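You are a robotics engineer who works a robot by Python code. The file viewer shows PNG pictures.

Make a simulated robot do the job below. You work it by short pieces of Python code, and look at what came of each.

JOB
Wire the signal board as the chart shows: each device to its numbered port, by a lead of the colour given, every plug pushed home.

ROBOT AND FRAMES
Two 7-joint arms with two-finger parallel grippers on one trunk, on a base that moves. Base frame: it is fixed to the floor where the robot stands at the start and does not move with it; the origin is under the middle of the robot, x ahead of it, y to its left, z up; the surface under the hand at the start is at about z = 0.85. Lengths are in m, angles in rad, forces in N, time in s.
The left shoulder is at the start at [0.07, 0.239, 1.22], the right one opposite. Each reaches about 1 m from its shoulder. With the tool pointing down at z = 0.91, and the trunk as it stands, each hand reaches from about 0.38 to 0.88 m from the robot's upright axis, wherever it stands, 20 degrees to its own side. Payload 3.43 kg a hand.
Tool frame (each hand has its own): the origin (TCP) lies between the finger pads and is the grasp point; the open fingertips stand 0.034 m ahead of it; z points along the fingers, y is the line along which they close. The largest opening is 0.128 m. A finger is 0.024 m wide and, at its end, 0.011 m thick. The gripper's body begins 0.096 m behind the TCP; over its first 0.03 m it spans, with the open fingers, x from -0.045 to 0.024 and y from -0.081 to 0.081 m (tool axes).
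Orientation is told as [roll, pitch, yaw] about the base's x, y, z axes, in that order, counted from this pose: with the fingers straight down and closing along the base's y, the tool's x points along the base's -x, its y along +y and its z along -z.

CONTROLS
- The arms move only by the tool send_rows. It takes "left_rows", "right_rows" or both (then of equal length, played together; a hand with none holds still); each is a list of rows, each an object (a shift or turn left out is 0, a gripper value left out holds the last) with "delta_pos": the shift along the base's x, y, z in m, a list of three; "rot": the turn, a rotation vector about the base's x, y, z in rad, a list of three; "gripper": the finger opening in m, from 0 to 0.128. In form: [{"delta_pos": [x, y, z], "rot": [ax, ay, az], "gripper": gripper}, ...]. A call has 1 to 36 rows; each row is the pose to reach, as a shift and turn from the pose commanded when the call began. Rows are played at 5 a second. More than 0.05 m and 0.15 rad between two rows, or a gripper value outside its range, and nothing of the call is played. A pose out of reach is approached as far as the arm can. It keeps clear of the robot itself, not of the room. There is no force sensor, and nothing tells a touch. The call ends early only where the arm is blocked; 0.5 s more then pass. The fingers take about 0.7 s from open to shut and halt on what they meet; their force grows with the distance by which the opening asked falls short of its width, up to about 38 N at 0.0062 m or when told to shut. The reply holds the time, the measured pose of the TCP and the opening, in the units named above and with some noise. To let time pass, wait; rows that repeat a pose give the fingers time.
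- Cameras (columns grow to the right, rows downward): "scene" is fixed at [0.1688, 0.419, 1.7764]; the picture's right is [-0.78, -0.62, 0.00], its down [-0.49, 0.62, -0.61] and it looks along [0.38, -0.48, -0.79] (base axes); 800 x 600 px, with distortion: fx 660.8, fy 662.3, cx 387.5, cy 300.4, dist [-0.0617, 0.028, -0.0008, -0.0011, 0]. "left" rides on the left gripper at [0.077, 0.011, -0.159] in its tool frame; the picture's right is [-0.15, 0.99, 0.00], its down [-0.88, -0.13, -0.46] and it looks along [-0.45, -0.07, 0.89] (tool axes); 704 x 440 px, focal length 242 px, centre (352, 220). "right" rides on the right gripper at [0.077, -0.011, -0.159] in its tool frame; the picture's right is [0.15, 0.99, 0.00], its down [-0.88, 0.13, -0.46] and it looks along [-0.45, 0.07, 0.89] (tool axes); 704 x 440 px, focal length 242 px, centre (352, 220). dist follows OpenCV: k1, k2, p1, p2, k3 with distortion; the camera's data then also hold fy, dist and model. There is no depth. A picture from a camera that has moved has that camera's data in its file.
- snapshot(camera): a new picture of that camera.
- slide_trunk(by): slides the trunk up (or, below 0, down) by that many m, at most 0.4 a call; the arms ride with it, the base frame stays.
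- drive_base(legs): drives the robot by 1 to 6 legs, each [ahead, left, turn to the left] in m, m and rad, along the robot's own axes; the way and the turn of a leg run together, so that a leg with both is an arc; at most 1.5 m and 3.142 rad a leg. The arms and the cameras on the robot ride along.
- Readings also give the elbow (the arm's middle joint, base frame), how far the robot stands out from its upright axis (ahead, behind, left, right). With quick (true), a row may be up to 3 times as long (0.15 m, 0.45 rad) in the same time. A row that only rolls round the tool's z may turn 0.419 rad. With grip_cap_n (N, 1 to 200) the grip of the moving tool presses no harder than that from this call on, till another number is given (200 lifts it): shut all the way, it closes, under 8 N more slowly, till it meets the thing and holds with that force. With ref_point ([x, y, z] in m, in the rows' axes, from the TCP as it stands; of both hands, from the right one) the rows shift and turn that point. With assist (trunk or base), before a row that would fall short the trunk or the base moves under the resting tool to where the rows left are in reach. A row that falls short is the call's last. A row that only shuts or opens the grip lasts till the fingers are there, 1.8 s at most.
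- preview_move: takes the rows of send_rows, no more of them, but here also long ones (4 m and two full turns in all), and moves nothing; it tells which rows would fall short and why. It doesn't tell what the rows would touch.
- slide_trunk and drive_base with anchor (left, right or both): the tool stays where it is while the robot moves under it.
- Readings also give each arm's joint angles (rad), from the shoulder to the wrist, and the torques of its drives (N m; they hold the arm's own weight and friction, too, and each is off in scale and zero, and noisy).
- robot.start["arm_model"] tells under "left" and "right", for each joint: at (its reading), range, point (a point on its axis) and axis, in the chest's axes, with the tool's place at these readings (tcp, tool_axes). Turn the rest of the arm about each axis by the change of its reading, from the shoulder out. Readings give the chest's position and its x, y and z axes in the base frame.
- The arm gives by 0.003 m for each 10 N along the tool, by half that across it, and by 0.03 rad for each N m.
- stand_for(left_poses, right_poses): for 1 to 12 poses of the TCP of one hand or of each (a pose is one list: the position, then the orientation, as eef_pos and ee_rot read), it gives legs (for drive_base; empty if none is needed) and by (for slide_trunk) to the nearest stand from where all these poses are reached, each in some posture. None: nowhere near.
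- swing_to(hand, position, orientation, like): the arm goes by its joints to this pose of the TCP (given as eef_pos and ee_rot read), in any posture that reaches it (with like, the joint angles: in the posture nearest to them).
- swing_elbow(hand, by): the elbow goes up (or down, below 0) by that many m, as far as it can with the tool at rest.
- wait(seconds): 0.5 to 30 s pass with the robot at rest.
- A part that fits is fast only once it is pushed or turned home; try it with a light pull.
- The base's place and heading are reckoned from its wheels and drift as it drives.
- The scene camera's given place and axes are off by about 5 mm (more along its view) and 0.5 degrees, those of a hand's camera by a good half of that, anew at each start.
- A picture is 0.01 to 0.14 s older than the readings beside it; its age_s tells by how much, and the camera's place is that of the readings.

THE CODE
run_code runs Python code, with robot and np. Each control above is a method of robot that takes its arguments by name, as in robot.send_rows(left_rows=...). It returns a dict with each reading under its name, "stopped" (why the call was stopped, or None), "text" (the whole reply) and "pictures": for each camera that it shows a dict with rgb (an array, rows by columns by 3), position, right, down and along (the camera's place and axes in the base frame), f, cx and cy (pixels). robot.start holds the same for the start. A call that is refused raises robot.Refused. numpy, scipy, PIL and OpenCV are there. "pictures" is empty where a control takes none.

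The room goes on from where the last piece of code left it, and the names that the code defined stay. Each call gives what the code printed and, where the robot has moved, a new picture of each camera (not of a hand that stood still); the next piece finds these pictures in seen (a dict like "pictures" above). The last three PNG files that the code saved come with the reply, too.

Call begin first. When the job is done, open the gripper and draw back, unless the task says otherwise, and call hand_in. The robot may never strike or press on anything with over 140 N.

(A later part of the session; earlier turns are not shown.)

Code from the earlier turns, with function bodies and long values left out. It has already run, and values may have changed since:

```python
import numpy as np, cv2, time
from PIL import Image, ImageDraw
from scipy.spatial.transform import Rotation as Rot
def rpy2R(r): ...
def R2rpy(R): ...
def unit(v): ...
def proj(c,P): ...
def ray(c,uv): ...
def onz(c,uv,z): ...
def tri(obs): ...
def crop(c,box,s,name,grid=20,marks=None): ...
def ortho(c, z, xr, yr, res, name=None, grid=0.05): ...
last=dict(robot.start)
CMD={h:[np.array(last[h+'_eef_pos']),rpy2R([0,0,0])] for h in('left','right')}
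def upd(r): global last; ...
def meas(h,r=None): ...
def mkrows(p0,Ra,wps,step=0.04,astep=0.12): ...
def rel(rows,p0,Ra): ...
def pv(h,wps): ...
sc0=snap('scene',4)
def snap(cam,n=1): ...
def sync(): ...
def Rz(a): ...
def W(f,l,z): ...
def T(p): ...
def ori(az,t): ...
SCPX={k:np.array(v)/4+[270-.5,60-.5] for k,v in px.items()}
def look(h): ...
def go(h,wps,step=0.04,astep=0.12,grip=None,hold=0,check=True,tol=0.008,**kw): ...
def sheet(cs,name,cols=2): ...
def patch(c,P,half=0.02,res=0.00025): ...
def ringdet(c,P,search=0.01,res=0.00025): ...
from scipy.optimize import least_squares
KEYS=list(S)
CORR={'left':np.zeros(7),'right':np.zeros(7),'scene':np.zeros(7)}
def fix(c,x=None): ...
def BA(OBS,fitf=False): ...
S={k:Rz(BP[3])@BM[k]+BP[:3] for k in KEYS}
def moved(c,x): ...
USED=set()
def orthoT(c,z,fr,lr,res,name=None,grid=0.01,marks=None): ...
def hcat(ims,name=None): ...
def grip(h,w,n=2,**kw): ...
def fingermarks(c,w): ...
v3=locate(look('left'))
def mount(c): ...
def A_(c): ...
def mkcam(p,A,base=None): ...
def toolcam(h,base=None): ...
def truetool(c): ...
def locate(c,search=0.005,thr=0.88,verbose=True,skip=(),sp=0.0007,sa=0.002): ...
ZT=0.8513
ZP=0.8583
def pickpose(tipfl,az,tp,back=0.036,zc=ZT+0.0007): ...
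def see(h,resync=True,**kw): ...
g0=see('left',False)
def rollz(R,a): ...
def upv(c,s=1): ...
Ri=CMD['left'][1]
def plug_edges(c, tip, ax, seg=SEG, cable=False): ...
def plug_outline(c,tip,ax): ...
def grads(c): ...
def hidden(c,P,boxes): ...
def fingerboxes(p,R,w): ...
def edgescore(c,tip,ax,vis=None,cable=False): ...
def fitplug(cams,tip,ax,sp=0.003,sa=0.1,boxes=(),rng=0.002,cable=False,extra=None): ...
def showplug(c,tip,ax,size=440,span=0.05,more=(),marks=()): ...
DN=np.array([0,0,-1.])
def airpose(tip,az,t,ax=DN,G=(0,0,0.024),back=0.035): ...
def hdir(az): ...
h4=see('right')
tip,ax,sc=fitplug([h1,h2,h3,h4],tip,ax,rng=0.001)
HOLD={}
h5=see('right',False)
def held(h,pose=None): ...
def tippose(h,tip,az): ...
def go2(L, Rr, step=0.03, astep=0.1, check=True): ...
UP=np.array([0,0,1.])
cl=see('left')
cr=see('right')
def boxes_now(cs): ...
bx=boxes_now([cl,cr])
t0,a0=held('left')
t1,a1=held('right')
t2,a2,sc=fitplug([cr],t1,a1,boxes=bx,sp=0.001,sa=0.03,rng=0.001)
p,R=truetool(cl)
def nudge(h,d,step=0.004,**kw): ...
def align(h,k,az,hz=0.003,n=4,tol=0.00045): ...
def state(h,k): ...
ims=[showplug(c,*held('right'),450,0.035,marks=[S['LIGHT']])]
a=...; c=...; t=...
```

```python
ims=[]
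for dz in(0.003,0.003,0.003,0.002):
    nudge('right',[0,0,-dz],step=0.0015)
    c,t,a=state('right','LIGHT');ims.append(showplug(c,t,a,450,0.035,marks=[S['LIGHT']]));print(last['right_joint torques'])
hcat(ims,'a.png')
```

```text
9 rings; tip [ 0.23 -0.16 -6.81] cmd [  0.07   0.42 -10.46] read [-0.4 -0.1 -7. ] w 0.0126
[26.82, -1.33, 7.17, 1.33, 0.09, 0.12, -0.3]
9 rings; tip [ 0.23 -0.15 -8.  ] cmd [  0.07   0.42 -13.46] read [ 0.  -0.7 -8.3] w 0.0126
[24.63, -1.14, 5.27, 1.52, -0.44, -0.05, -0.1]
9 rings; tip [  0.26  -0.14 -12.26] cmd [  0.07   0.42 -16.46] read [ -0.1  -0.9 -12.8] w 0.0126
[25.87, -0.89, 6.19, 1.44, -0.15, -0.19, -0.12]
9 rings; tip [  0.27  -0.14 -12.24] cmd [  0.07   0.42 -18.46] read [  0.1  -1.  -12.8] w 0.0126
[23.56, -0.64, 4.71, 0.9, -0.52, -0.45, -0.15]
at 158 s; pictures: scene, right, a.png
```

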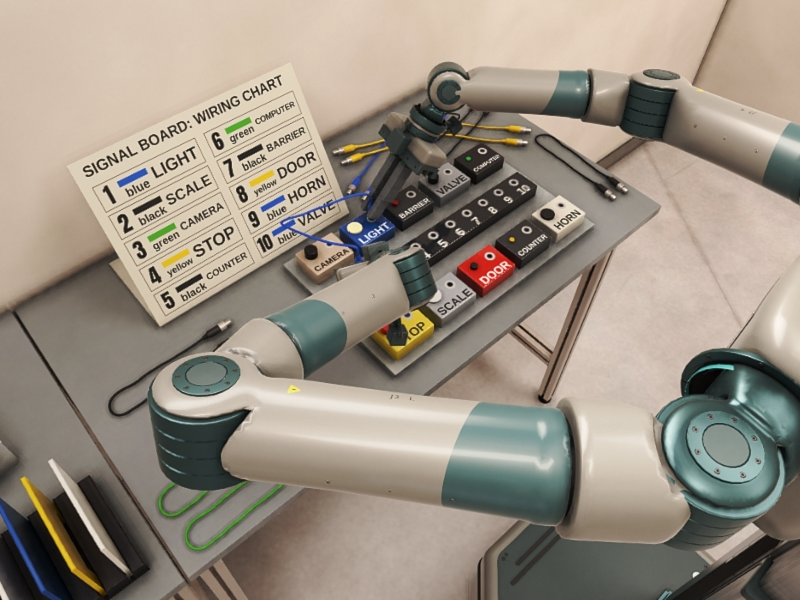

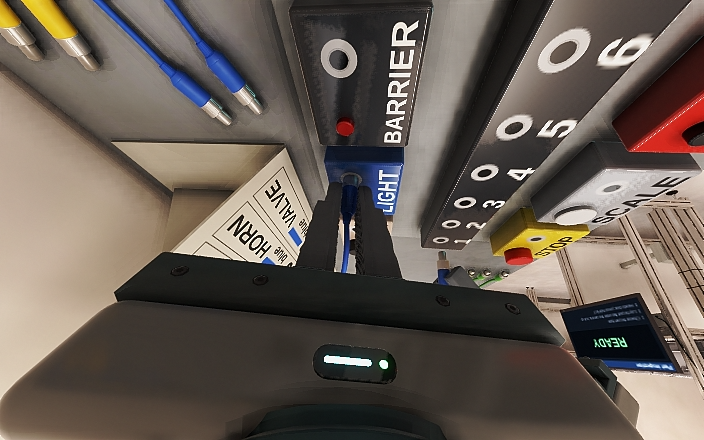

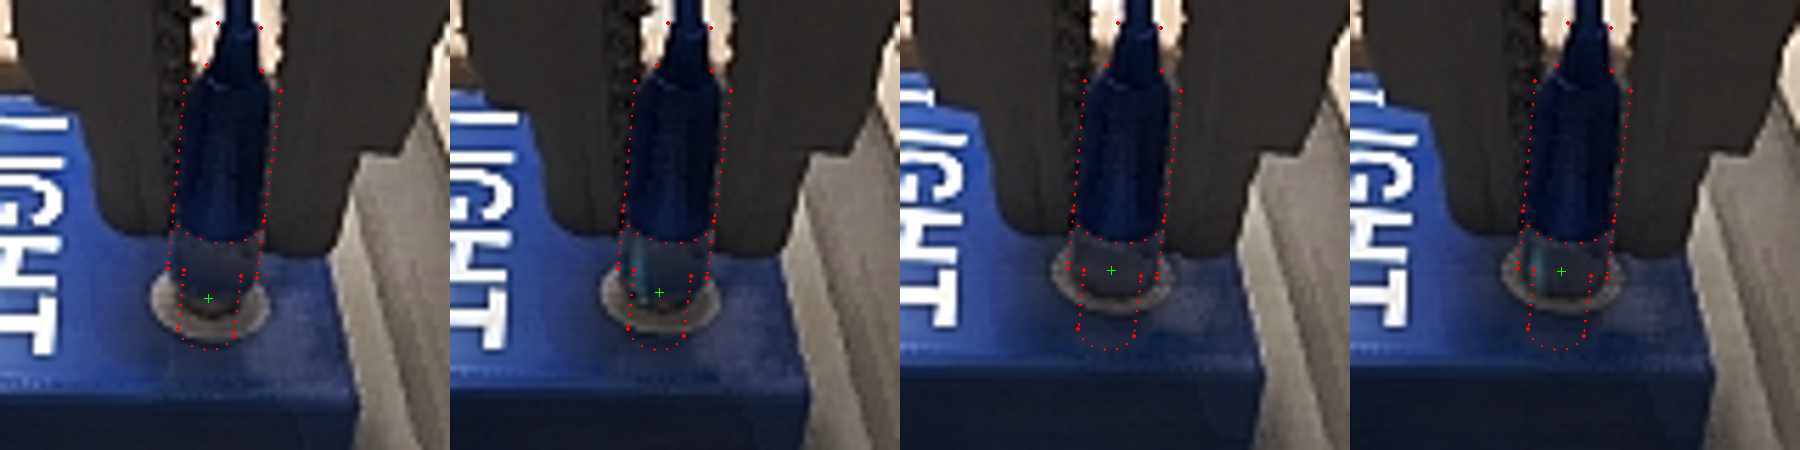

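```python
nudge('right',[0,0,0.0085],step=0.002);c,t,a=state('right','LIGHT')
nudge('right',[0,0,-0.004],step=0.002);c,t,a=state('right','LIGHT')
USED.add('LIGHT')
c=align('left','1',-20)
ims=[];ims2=[]
for dz in(0.006,0.005,0.005):
    nudge('left',[0,0,-dz],step=0.002)
    c,t,a=state('left','1');ims.append(showplug(c,t,a,450,0.035,marks=[S['1']]))
    c2=see('right',False,verbose=False,skip=('1',));ims2.append(showplug(c2,t,a,450,0.035,marks=[S['1']]))
Image.fromarray(np.vstack([np.hstack(ims),np.hstack(ims2)])).save('a.png')
```

```text
9 rings; tip [  0.2   -0.17 -10.95] cmd [ 0.07  0.42 -9.96] read [  1.1  -0.3 -10. ] w 0.0126
9 rings; tip [  0.25  -0.17 -10.72] cmd [  0.07   0.42 -13.96] read [ 1.  -0.3 -9.8] w 0.0126
align 8 [-0.76 -0.06  3.41]
align 11 [0.48 0.03 3.24]
align 9 [0.38 0.09 3.13]
9 rings; tip [ 0.16 -0.18 -2.33] cmd [ 0.38  0.09 -2.87] read [ 0.3 -0.2 -3.3] w 0.0123
10 rings; tip [ 0.2  -0.24 -5.8 ] cmd [ 0.38  0.09 -7.87] read [-0.7 -1.  -5.4] w 0.0123
9 rings; tip [ 0.18 -0.22 -7.9 ] cmd [  0.38   0.09 -12.87] read [ 0.4 -0.2 -8. ] w 0.0123
at 170 s; pictures: scene, left, a.png
```

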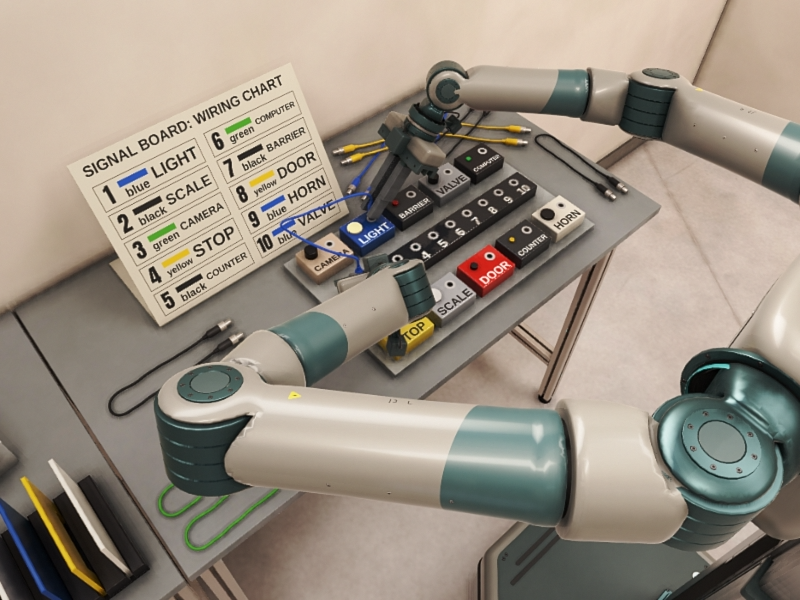

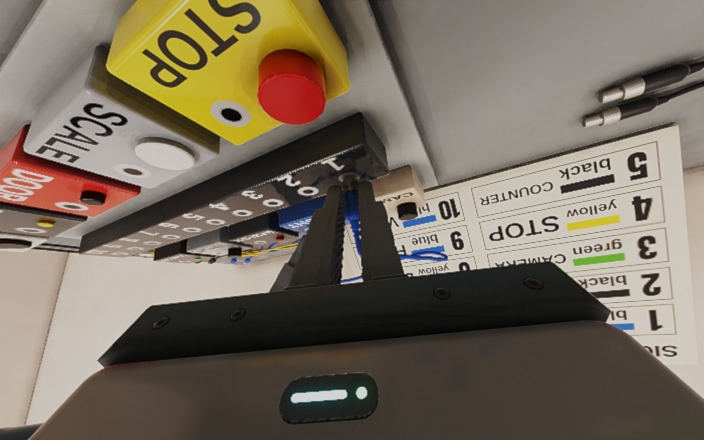

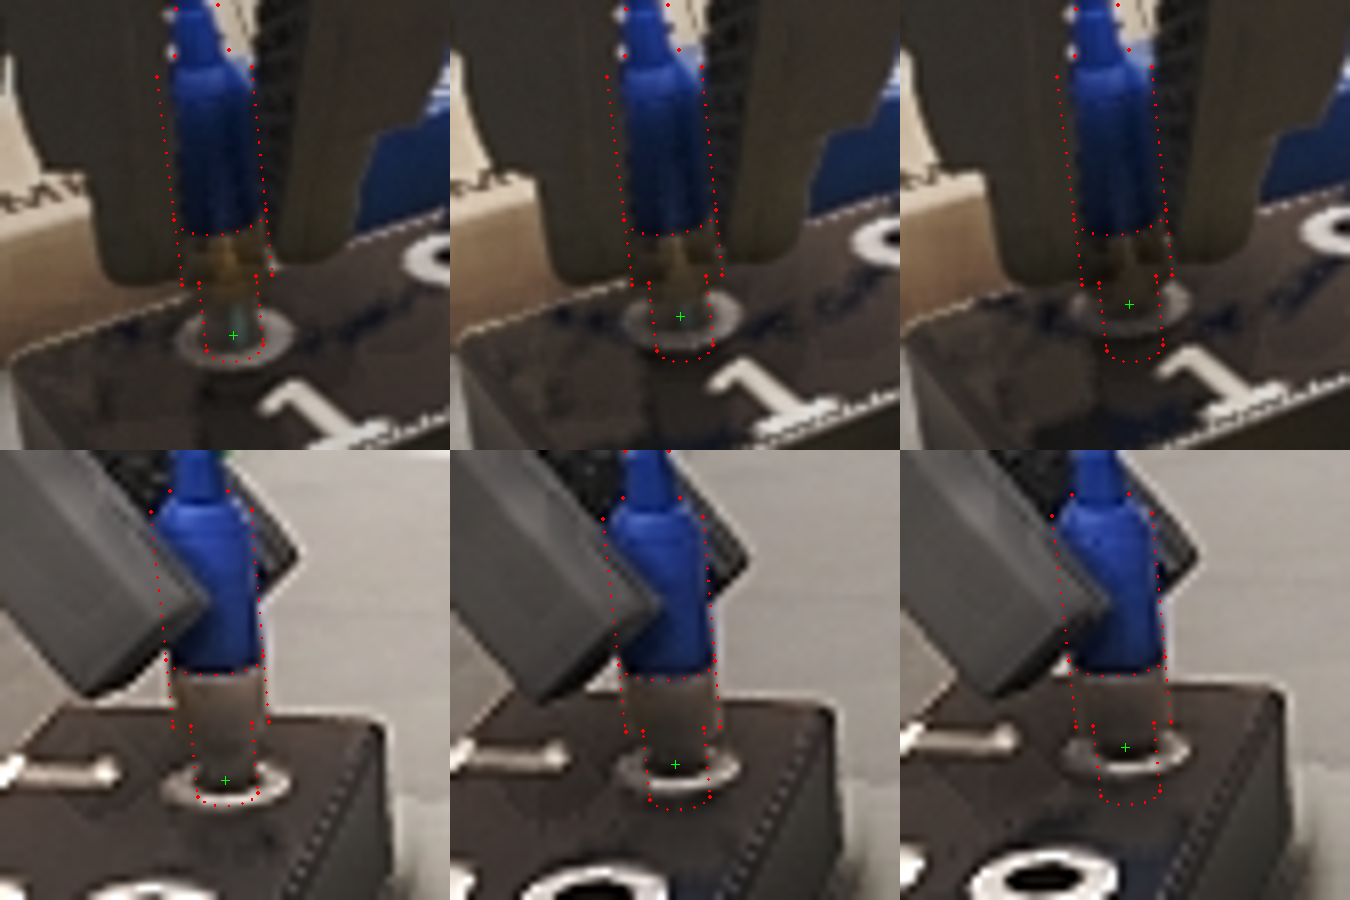

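```python
ims=[];ims2=[]
def both(h,k,o):
    c,t,a=state(h,k);ims.append(showplug(c,t,a,450,0.025,marks=[S[k]]))
    if o:
        c2=see(o,False,verbose=False,skip=(k,));ims2.append(showplug(c2,t,a,450,0.025,marks=[S[k]]))
    print(last[h+'_joint torques'])
for dz in(-0.003,-0.002,0.004,0.002):
    nudge('left',[0,0,dz],step=0.0015);both('left','1','right')
Image.fromarray(np.vstack([np.hstack(ims),np.hstack(ims2)])).save('a.png')
ims=[]
both('right','LIGHT',None)
for dz in(-0.004,0.003,0.002):
    nudge('right',[0,0,dz],step=0.0015);both('right','LIGHT',None)
hcat(ims,'b.png')
```

```text
9 rings; tip [  0.23  -0.27 -12.03] cmd [  0.38   0.09 -15.87] read [  0.7   0.5 -11.4] w 0.0123
[17.23, 1.0, 5.94, 1.86, 0.59, -0.35, 0.01]
9 rings; tip [  0.24  -0.28 -12.07] cmd [  0.38   0.09 -17.87] read [  0.8   0.5 -11.4] w 0.0123
[15.72, 0.38, 4.74, 1.22, 0.87, -0.53, 0.02]
8 rings; tip [  0.15  -0.23 -12.05] cmd [  0.38   0.09 -13.87] read [  0.7   0.4 -11.5] w 0.0123
[19.41, 1.4, 7.68, 2.03, 0.03, -0.22, 0.01]
9 rings; tip [  0.16  -0.28 -12.06] cmd [  0.38   0.09 -11.87] read [  0.6   0.5 -11.5] w 0.0123
[22.15, 1.34, 9.56, 2.23, -0.51, -0.23, -0.02]
8 rings; tip [  0.27  -0.1  -10.77] cmd [  0.07   0.42 -13.96] read [ 1.  -0.3 -9.8] w 0.0126
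[32.39, -2.09, 11.31, 3.22, 0.68, 1.5, -0.16]
DEVIATION 0.008255964000829416 0.0010708510953936093 clock: 178.0
left_eef_pos: [0.6206, -0.1017, 0.9324]
left_ee_rot: [0.0, -0.781, -0.541]
left_width: 0.0123
left_joint angles: [1.538, 0.798, -1.986, 2.164, -2.691, 0.974, -1.672]
left_joint torques: [21.43, 1.23, 9.78, 2.45, -0.59, -0.35, 0.02]
left_elbow: [0.4541, 0.299, 1.222]
right_eef_pos: [0.7222, -0.2643, 0.9375]
right_ee_rot: [-0.001, -0.609, 1.211]
right_width: 0.0126
right_joint angles: [1.283, 0.291, -1.33, 1.134, 1.618, -1.091, -0.677]
right_joint torques: [27.77, -1.82, 7.89, 2.38, 0.24, 1.19, -0.19]
right_elbow: [0.3766, -0.5611, 1.1366]
right joints allow a turn about the tool's z of: [3.665, -2.269]
trunk travel left (down, up): [-0.726, 0.214]
robot x, y, heading: [-0.0273, -0.146, -0.183]
stands out: [0.816, 0.299, 0.606, 0.415]
chest position: [-0.0233, -0.1462, 1.2472]
chest axes: [[0.9828, -0.1844, -0.0042], [0.1844, 0.9829, -0.0002], [0.0042, -0.0006, 1.0]]
Traceback (most recent call last):
  File "code32", line 14, in <module>
    nudge('right',[0,0,dz],step=0.0015);both('right','LIGHT',None)
    ~~~~~^^^^^^^^^^^^^^^^^^^^^^^^^^^^^^
  File "code29", line 4, in nudge
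    return go(h,[(CMD[h][0]+np.array(d),CMD[h][1])],step=step,check=False,**kw)
  File "code9", line 20, in go
    print('DEVIATION',e,ea,r['text']);CMD[h]=[p,R];raise RuntimeError('dev')
                                                   ^^^^^^^^^^^^^^^^^^^^^^^^^
RuntimeError: dev
at 178 s; pictures: scene, left, a.png
```

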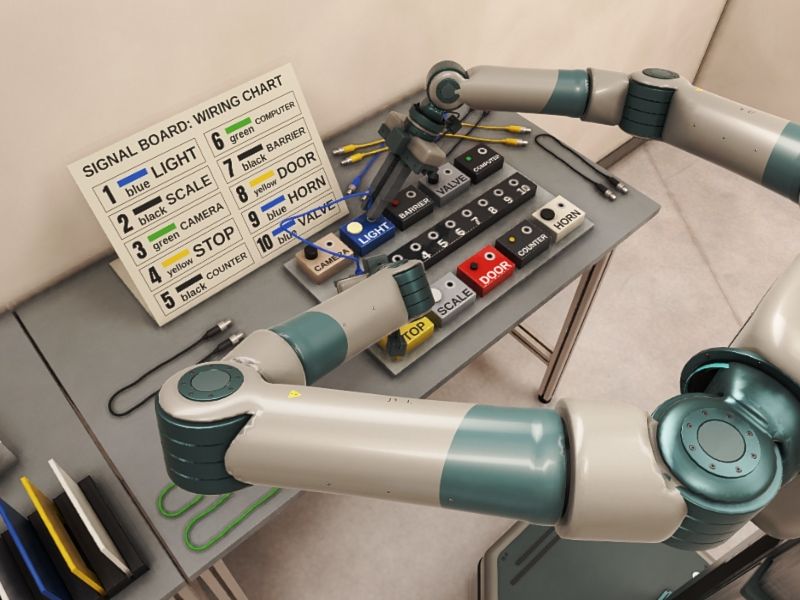

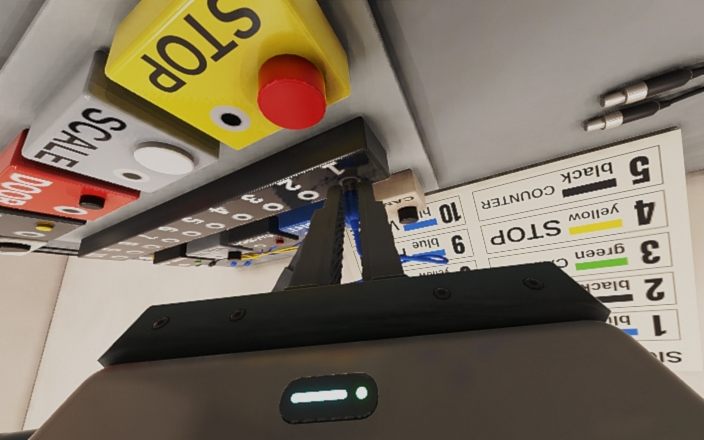

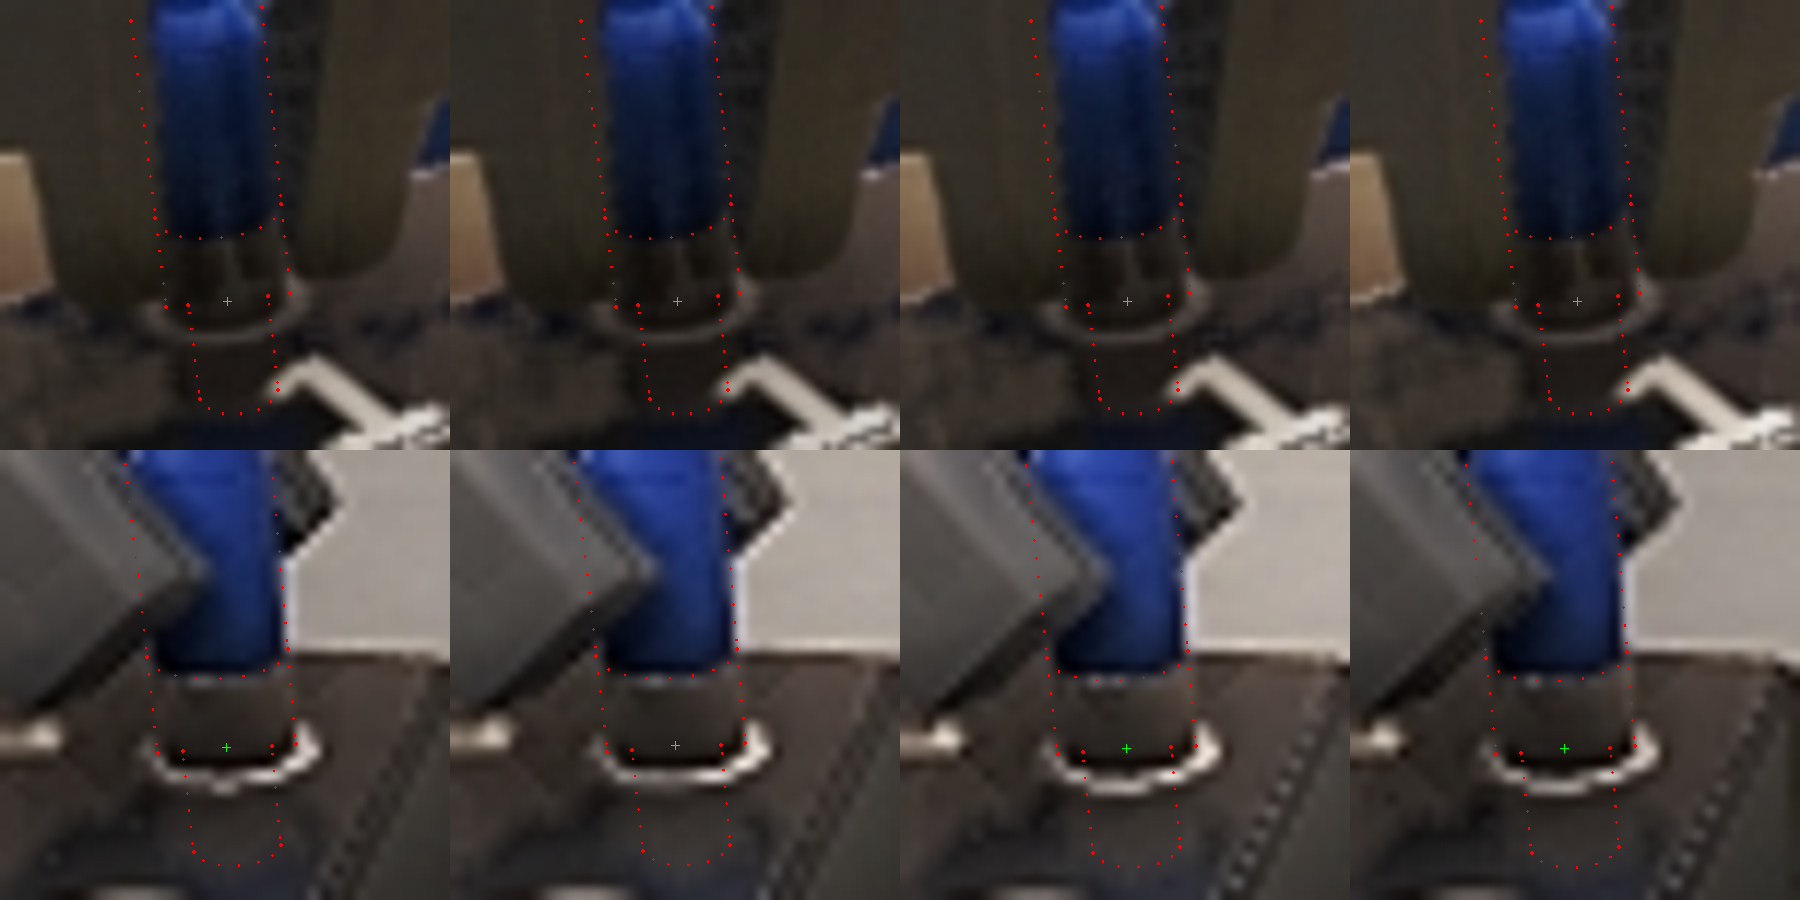

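```python
c,t,a=state('right','LIGHT');print(last['right_joint torques'])
ims=[showplug(c,t,a,600,0.03,marks=[S['LIGHT']]),ims[0].resize((600,600)),showplug(h5,*held('right',truetool(h5)),600,0.03)]
hcat(ims,'a.png')
```

```text
8 rings; tip [  0.29  -0.08 -10.73] cmd [ 0.92 -0.26 -9.78] read [ 1.  -0.2 -9.7] w 0.0126
[28.18, -2.16, 8.05, 2.2, 0.06, 0.93, -0.23]
at 179 s; pictures: scene, a.png
```

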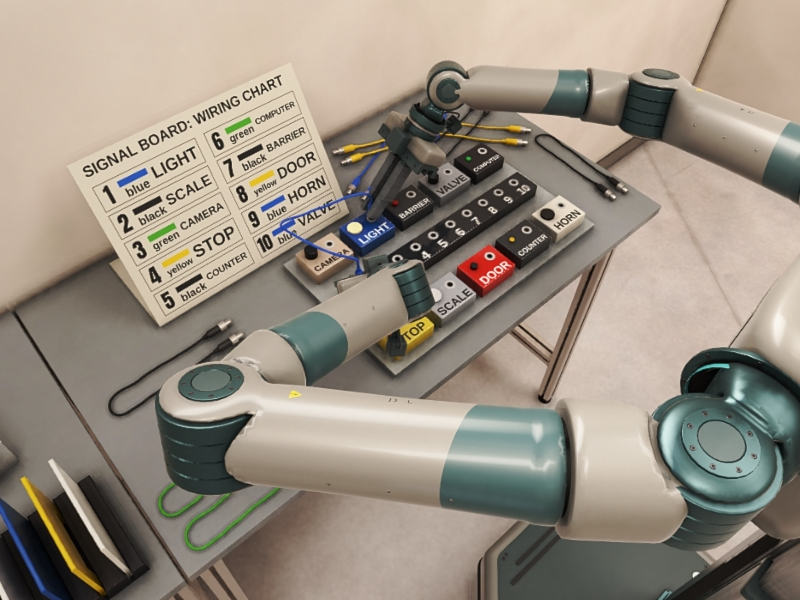

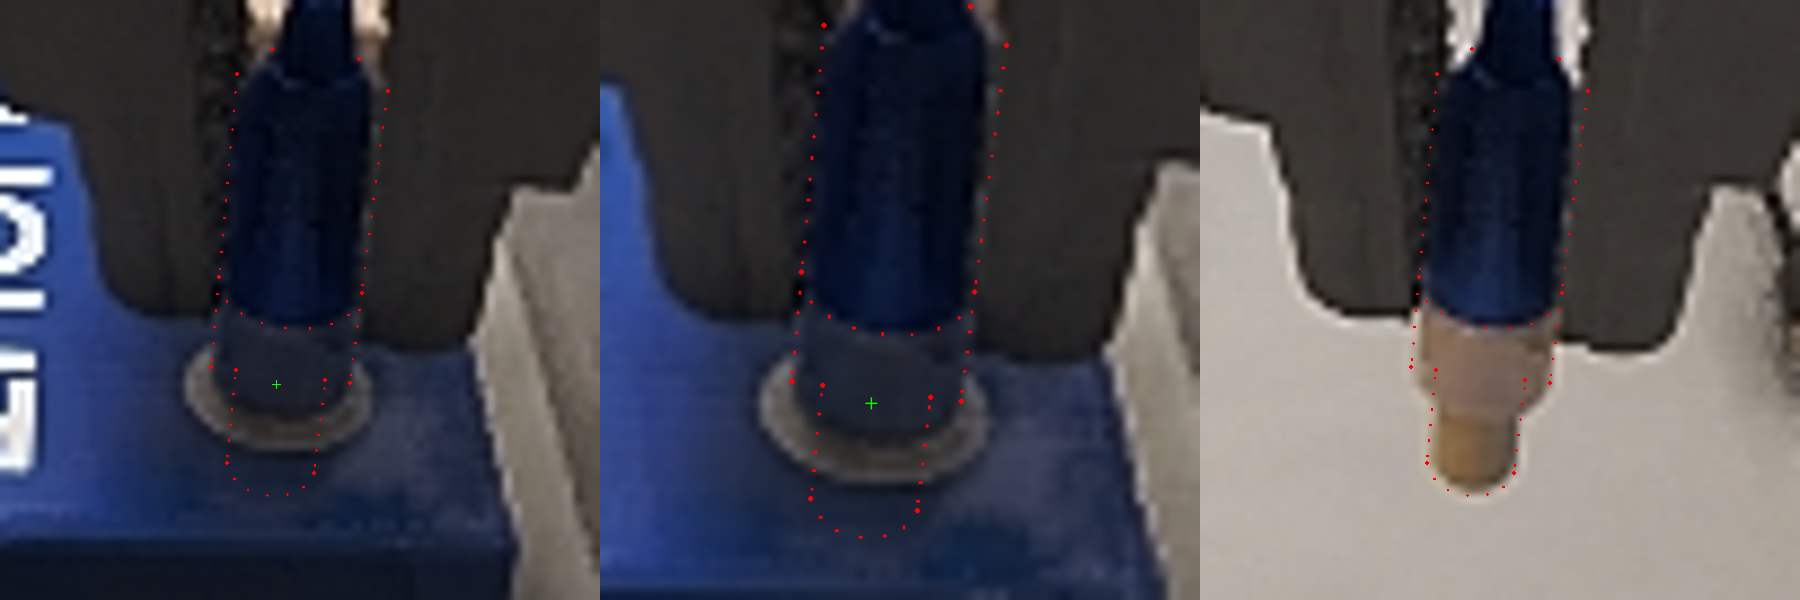

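```python
for dz in(-0.002,-0.002,-0.002):
    r=nudge('right',[0,0,dz],step=0.001,tol=0.012);c,t,a=state('right','LIGHT');print(last['right_joint torques'])
    if t[2]-S['LIGHT'][2]<-0.0119: break
print(r['text'])
```

```text
8 rings; tip [  0.3   -0.04 -11.62] cmd [  0.92  -0.26 -11.78] read [  2.    0.2 -12.2] w 0.0126
[26.2, -2.04, 6.99, 1.3, -0.24, 0.79, -0.22]
8 rings; tip [  0.32  -0.03 -12.25] cmd [  0.92  -0.26 -13.78] read [ -0.8  -1.  -12.1] w 0.0126
[24.2, -2.4, 5.68, 1.72, -0.48, 0.51, -0.19]
clock: 180.4
left_eef_pos: [0.6205, -0.1018, 0.9324]
left_ee_rot: [0.002, -0.783, -0.541]
left_width: 0.0123
left_joint angles: [1.538, 0.798, -1.986, 2.161, -2.691, 0.974, -1.672]
left_joint torques: [21.37, 0.94, 9.84, 2.7, -0.46, -0.5, -0.03]
left_elbow: [0.4541, 0.299, 1.222]
right_eef_pos: [0.7201, -0.2649, 0.9352]
right_ee_rot: [-0.003, -0.614, 1.211]
right_width: 0.0126
right_joint angles: [1.278, 0.291, -1.326, 1.133, 1.618, -1.087, -0.682]
right_joint torques: [24.23, -2.46, 5.9, 1.33, -0.41, 0.46, -0.27]
right_elbow: [0.3766, -0.559, 1.1322]
right joints allow a turn about the tool's z of: [3.665, -2.269]
trunk travel left (down, up): [-0.726, 0.214]
robot x, y, heading: [-0.0272, -0.1461, -0.183]
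stands out: [0.816, 0.299, 0.605, 0.415]
chest position: [-0.0241, -0.1468, 1.2474]
chest axes: [[0.9828, -0.1844, -0.0036], [0.1844, 0.9829, -0.0001], [0.0035, -0.0006, 1.0]]
at 181 s; pictures: scene
```

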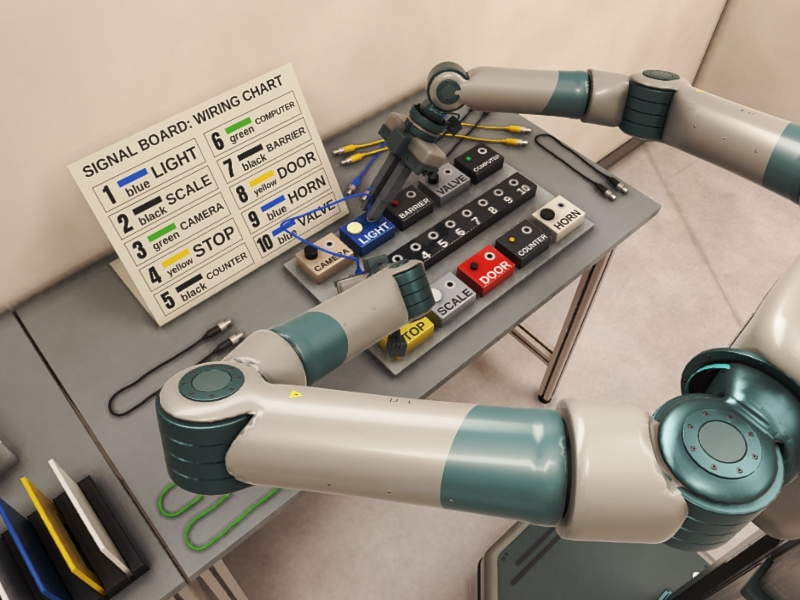

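```python
for dz in(0.002,0.002):
    nudge('right',[0,0,dz],step=0.002,tol=0.012);c,t,a=state('right','LIGHT');print(last['right_joint torques'])
USED.add('1')
grip('right',0.028);grip('left',0.028)
cr=see('right');cl=see('left')
ims=[showplug(cr,S['LIGHT']+DN*0.012,DN,450,0.035),showplug(cl,S['1']+DN*0.012,DN,450,0.035)]
for h in('left','right'):
    p,R=CMD[h];go(h,[(p-R[:,2]*0.06,R)],step=0.015)
cr=see('right');cl=see('left')
ims+=[showplug(cr,S['LIGHT']+DN*0.012,DN,450,0.035),showplug(cl,S['1']+DN*0.012,DN,450,0.035)]
hcat(ims,'a.png')
go2((W(0.5,0.3,1.12),ori(0,20)),(W(0.62,-0.32,1.1),ori(70,35)))
```

```text
8 rings; tip [  0.31  -0.05 -12.32] cmd [  0.92  -0.26 -11.78] read [ -1.   -1.  -12.1] w 0.0126
[26.55, -2.43, 6.46, 3.06, 0.13, 0.79, -0.18]
8 rings; tip [  0.3   -0.04 -12.32] cmd [ 0.92 -0.26 -9.78] read [ -0.8  -1.  -12.1] w 0.0126
[28.63, -3.05, 8.11, 3.18, 0.53, 1.01, -0.22]
right 9 rings dx [ 1.3 -2.  -1.6 -0.1  0.4 -0.4] res med 0.17 max 0.30
left 8 rings dx [-1.1  0.9  0.1  0.4  0.2  1.1] res med 0.07 max 0.14
right 9 rings dx [ 2.2 -1.6 -0.6  0.6 -0.1 -0.2] res med 0.11 max 0.22
left 10 rings dx [-1.6  1.1 -0.7  0.1  0.6  1. ] res med 0.07 max 0.10
at 193 s; pictures: scene, right, left, a.png
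```

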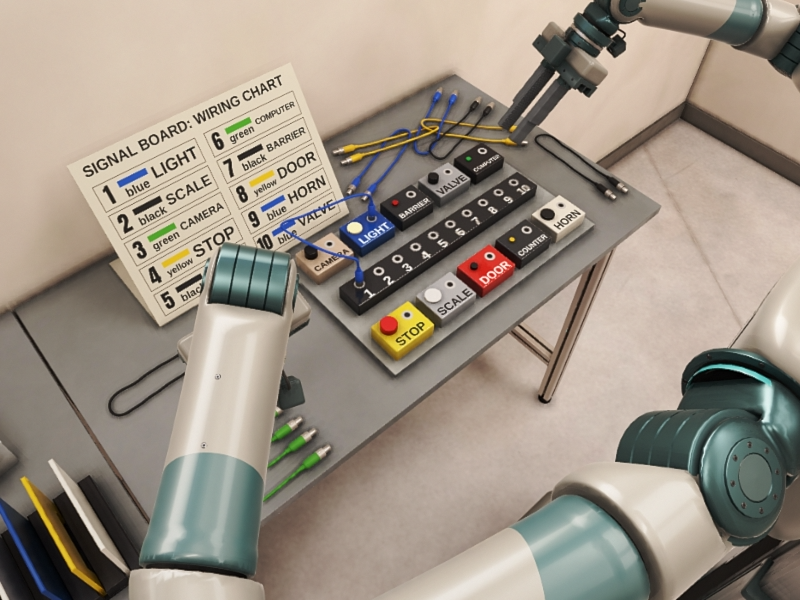

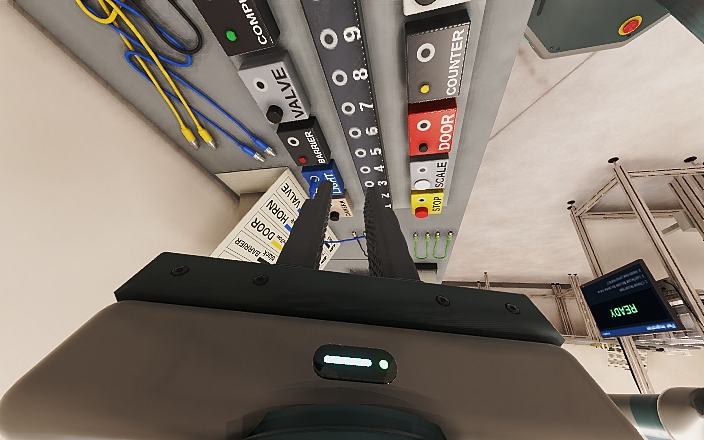

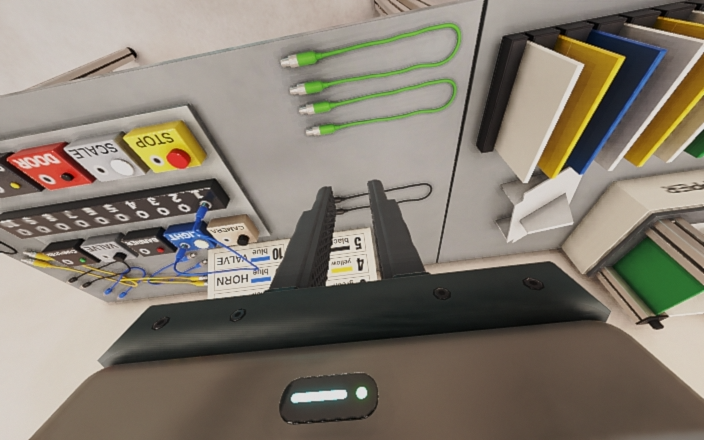

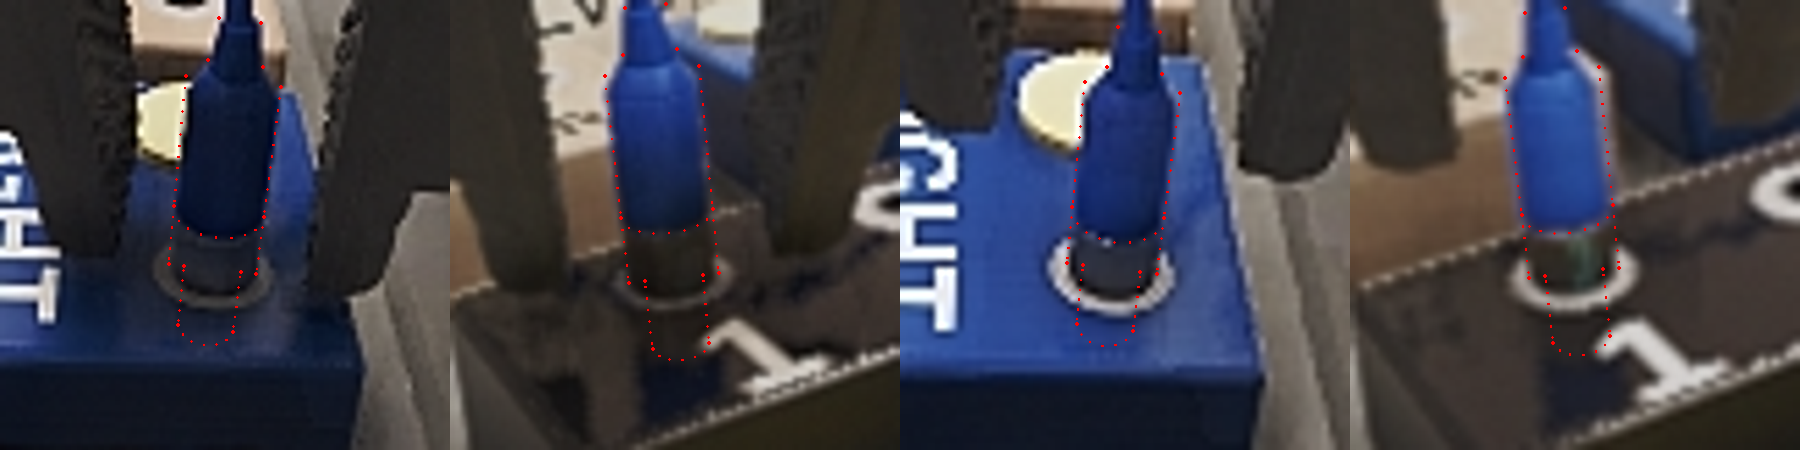

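```python
s=least_squares(lambda x:np.r_[np.concatenate([proj(fix(sc0,np.r_[x,0]),S[k])-SCPX[k] for k in KEYS])/0.3,x[:3]/0.01,x[3:]/0.008],np.zeros(6),x_scale=0.001);CORR['scene']=np.r_[s.x,0];print(s.x,np.abs(s.fun[:-6]).max()*0.3)
def scene():
    c=fix(snap('scene'));return c
cs=scene();cl=see('left')
P,e=tri([(cs,(283,224)),(cl,(268,267))]);print(T(P),e)
go('right',[(W(0.66,-0.2,1.12),ori(45,10))])
cr=see('right')
hcat([crop(cs,(250,160,420,330),5,None,20),crop(cl,(130,160,300,330),5,None,20)],'a.png')
```

```text
[ 0.003   0.0072 -0.006   0.0023  0.0024 -0.0061] 0.19479740551923896
left 1 rings dx [ 0.3 -0.6  0.7  0.2  0.1 -0. ] res med 0.01 max 0.01
[0.8317 0.0488 0.9247] [array([-7.,  1.]), array([-5.6, -0.8])]
right 14 rings dx [ 1.1 -2.  -1.8  0.2  0.7  0.4] res med 0.05 max 0.10
at 196 s; pictures: scene, right, a.png
```

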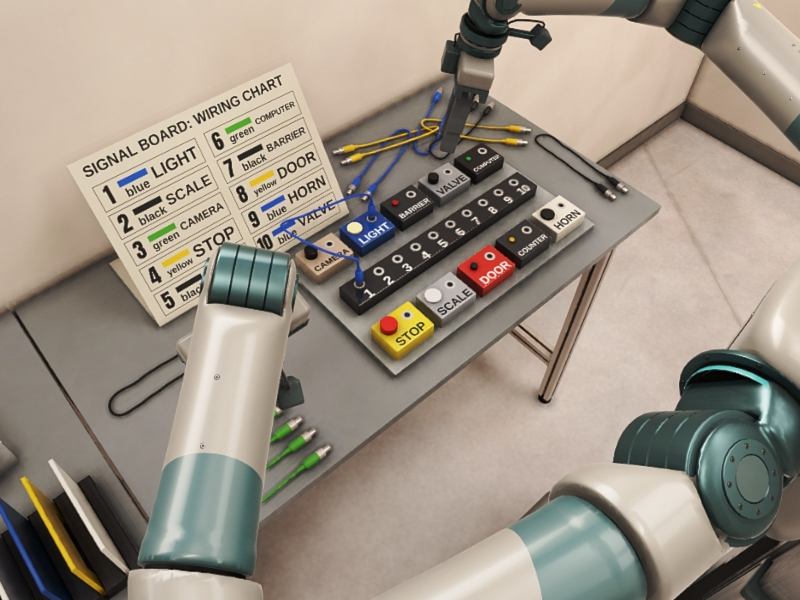

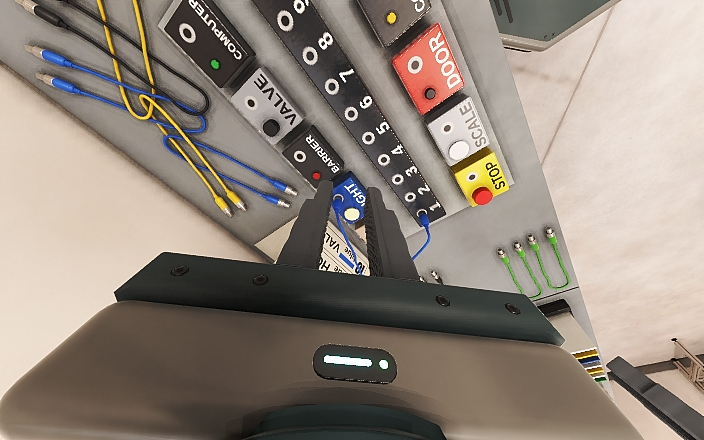

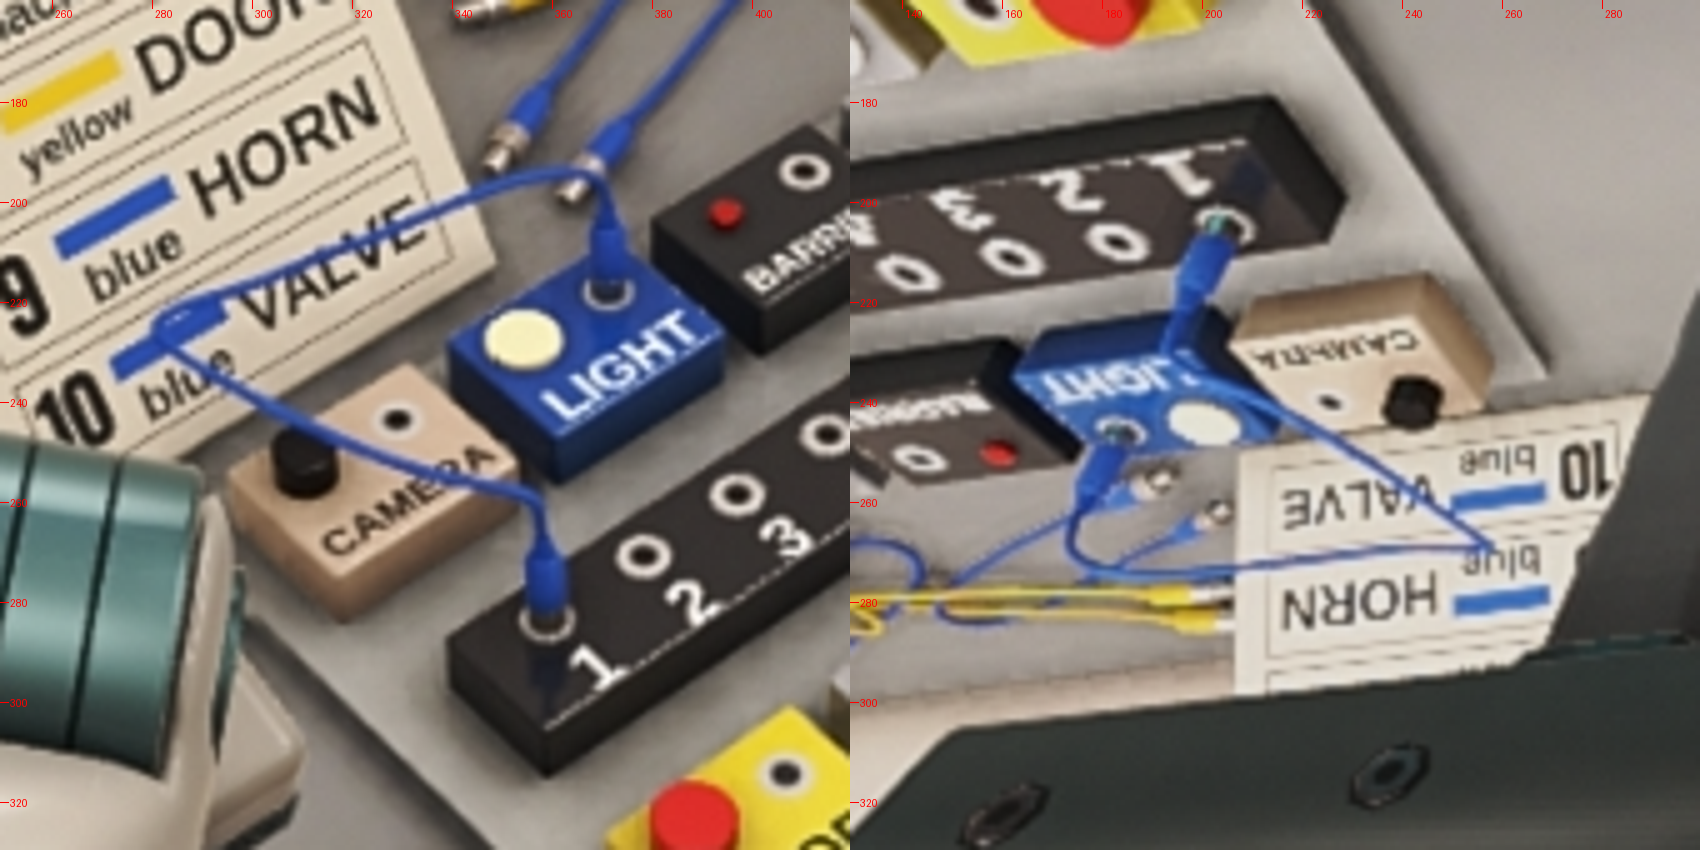

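```python
print(T(tri([(cs,(281,224)),(cl,(258,268.5))])[0]))
f0=fix(sc0)
for a,b in[((50,459),(535,183)),((131,573),(585,65))]:
    P,e=tri([(f0,a),(cl,b)]);print('folder',T(P),e)
hcat([orthoT(v3,ZP,(0.70,0.82),(0.18,0.30),0.0002),orthoT(cl,ZP,(0.44,0.62),(0.17,0.35),0.0003)],'a.png')
orthoT(cl,ZT,(0.4,1.0),(0.1,0.8),0.0007,'b.png',grid=0.05)
```

```text
[0.8139 0.049  0.9414]
Traceback (most recent call last):
  File "code37", line 3, in <module>
    f0=fix(sc0)
  File "code12", line 6, in fix
    if x is None: x=CORR[c['cam']]
                         ~^^^^^^^
KeyError: 'cam'
at 196 s; pictures: none, as the robot has not moved
```

```python
sc0['cam']='scene';f0=fix(sc0)
for a,b in[((50,459),(535,183)),((131,573),(585,65))]:
    P,e=tri([(f0,a),(cl,b)]);print('folder',T(P),e)
hcat([orthoT(v3,ZP,(0.70,0.82),(0.18,0.30),0.0002),orthoT(cl,ZP,(0.44,0.62),(0.17,0.35),0.0003),orthoT(cl,ZT,(0.4,1.0),(0.1,0.8),0.001,grid=0.05)],'a.png')
```

```text
folder [0.6181 0.5388 0.9961] [array([0.3, 0.9]), array([-0.3,  0.9])]
folder [0.4559 0.5294 0.9841] [array([-11.3, -15.3]), array([  4.5, -28.8])]
at 196 s; pictures: a.png
```

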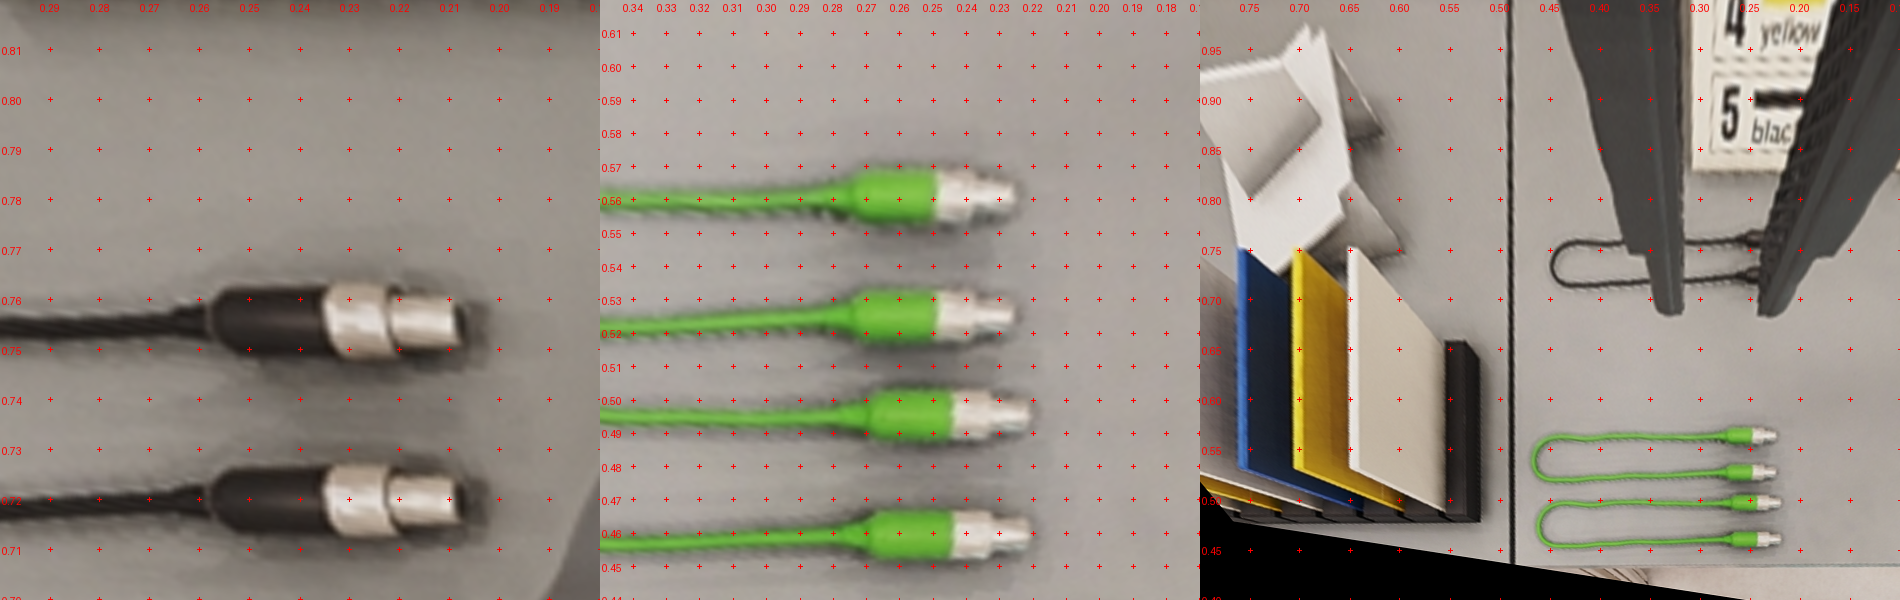

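```python
def flat(t,a): return 0.5*((t[2]-ZP)/0.0003)**2+0.5*(a[2]/0.01)**2
def fit_table(cs,tip,az,rng=0.003,boxes=()):
    t,a,sc=fitplug(cs,tip,hdir(az),sp=0.004,sa=0.15,rng=rng,extra=flat,boxes=boxes)
    return t,np.degrees(np.arctan2(T(a)[1],T(a)[0])),sc
PK={}
def pre_pick(h,tipfl,az,tp,w=0.027,via=(),hz=0.035,back=0.036):
    pp,Rp=pickpose(tipfl,az,tp,back)
    go(h,list(via)+[(pp+UP*hz,Rp)],grip=0.05)
    c=see(h,verbose=False)
    t,az2,sc=fit_table([c],W(*tipfl,ZP),az)
    print('plug',T(t),az2,sc,'rings',len(c['ob']),'q',last[h+'_joint angles'],'elbow',T(last[h+'_elbow']))
    PK[h]=dict(tip=t,az=az2,tp=tp,w=w,back=back)
    return showplug(c,t,hdir(az2),500,0.05)
def do_pick(h,lift=0.04):
    k=PK[h];pp,Rp=pickpose(T(k['tip'])[:2],k['az'],k['tp'],k['back'],zc=ZT-0.0008)
    grip(h,k['w'])
    go(h,[(pp+UP*0.016,Rp)],step=0.015)
    c=see(h,verbose=False);bx=fingerboxes(*truetool(c),k['w']+0.002)
    t,az,sc=fit_table([c],k['tip'],k['az'],rng=0.001,boxes=bx);print('plug',T(t),az,sc)
    ims=[showplug(c,t,hdir(az),450,0.04)]
    pp,Rp=pickpose(T(t)[:2],az,k['tp'],k['back'],zc=ZT-0.0008)
    go(h,[(pp+UP*0.010,Rp),(pp,Rp)],step=0.006,hold=1)
    grip(h,0.0,3);w=last[h+'_width']
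    c=see(h,False,verbose=False);p,R=truetool(c)
    ims.append(showplug(c,t,hdir(az),450,0.04))
    HOLD[h]=(R.T@(t-p)*[1,0,1],unit(R.T@hdir(az)*[1,0,1]))
    print('width',w,'dz',(p-pp)[2]*1000,'hold',HOLD[h])
    if not 0.0105<w<0.0145: hcat(ims,'a.png');raise RuntimeError('bad grip')
    go(h,[(pp+UP*lift,Rp)],step=0.01)
    c=see(h,verbose=False);ims.append(showplug(c,*held(h),450,0.04));print('width',last[h+'_width'])
    return ims
im=pre_pick('left',(0.7195,0.209),-90,50,via=[(W(0.62,0.27,1.05),ori(60,-15)),(W(0.70,0.26,0.98),ori(90,-50))],hz=0.05)
im.save('a.png')
```

```text
plug [0.7204 0.2086 0.8583] -88.93806224432394 88.88685650480083 rings 0 q [1.386, 0.728, -1.782, 0.562, -0.503, 1.518, -1.911] elbow [0.4026 0.3547 1.1777]
at 202 s; pictures: scene, left, a.png
```

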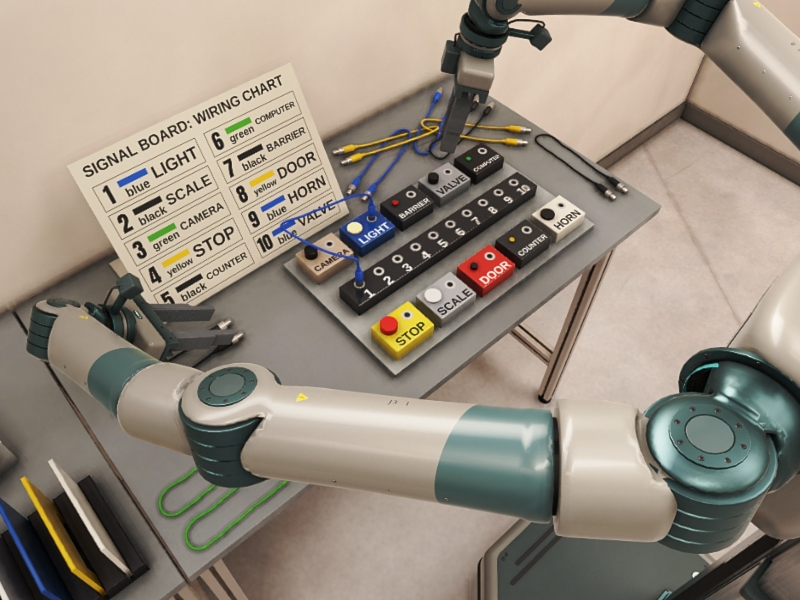

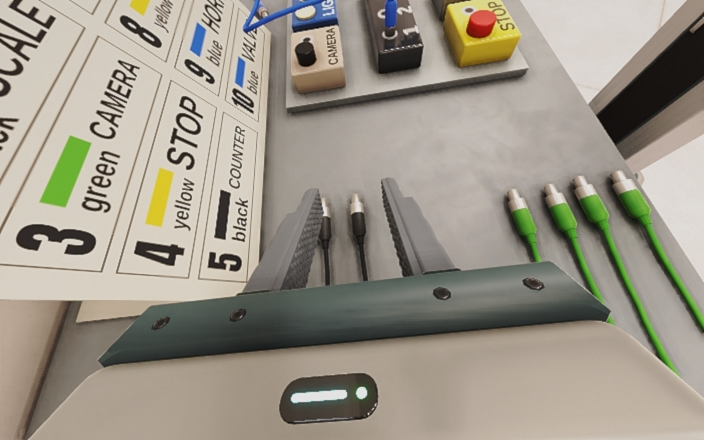

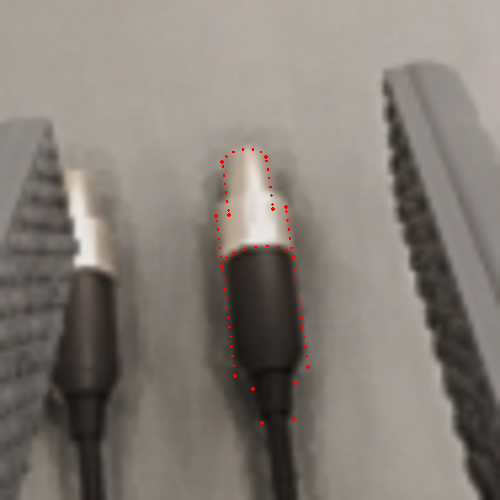

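```python
hcat(do_pick('left'),'a.png');print(last['left_joint angles'])
```

```text
plug [0.719  0.2093 0.8583] -88.88922596043297 76.60707552810896
width 0.0125 dz 0.994011259174199 hold (array([0.0162, 0.    , 0.057 ]), array([0.6436, 0.    , 0.7653]))
width 0.0125
[1.398, 0.744, -1.845, 0.606, -0.449, 1.468, -1.911]
at 209 s; pictures: scene, left, a.png
```

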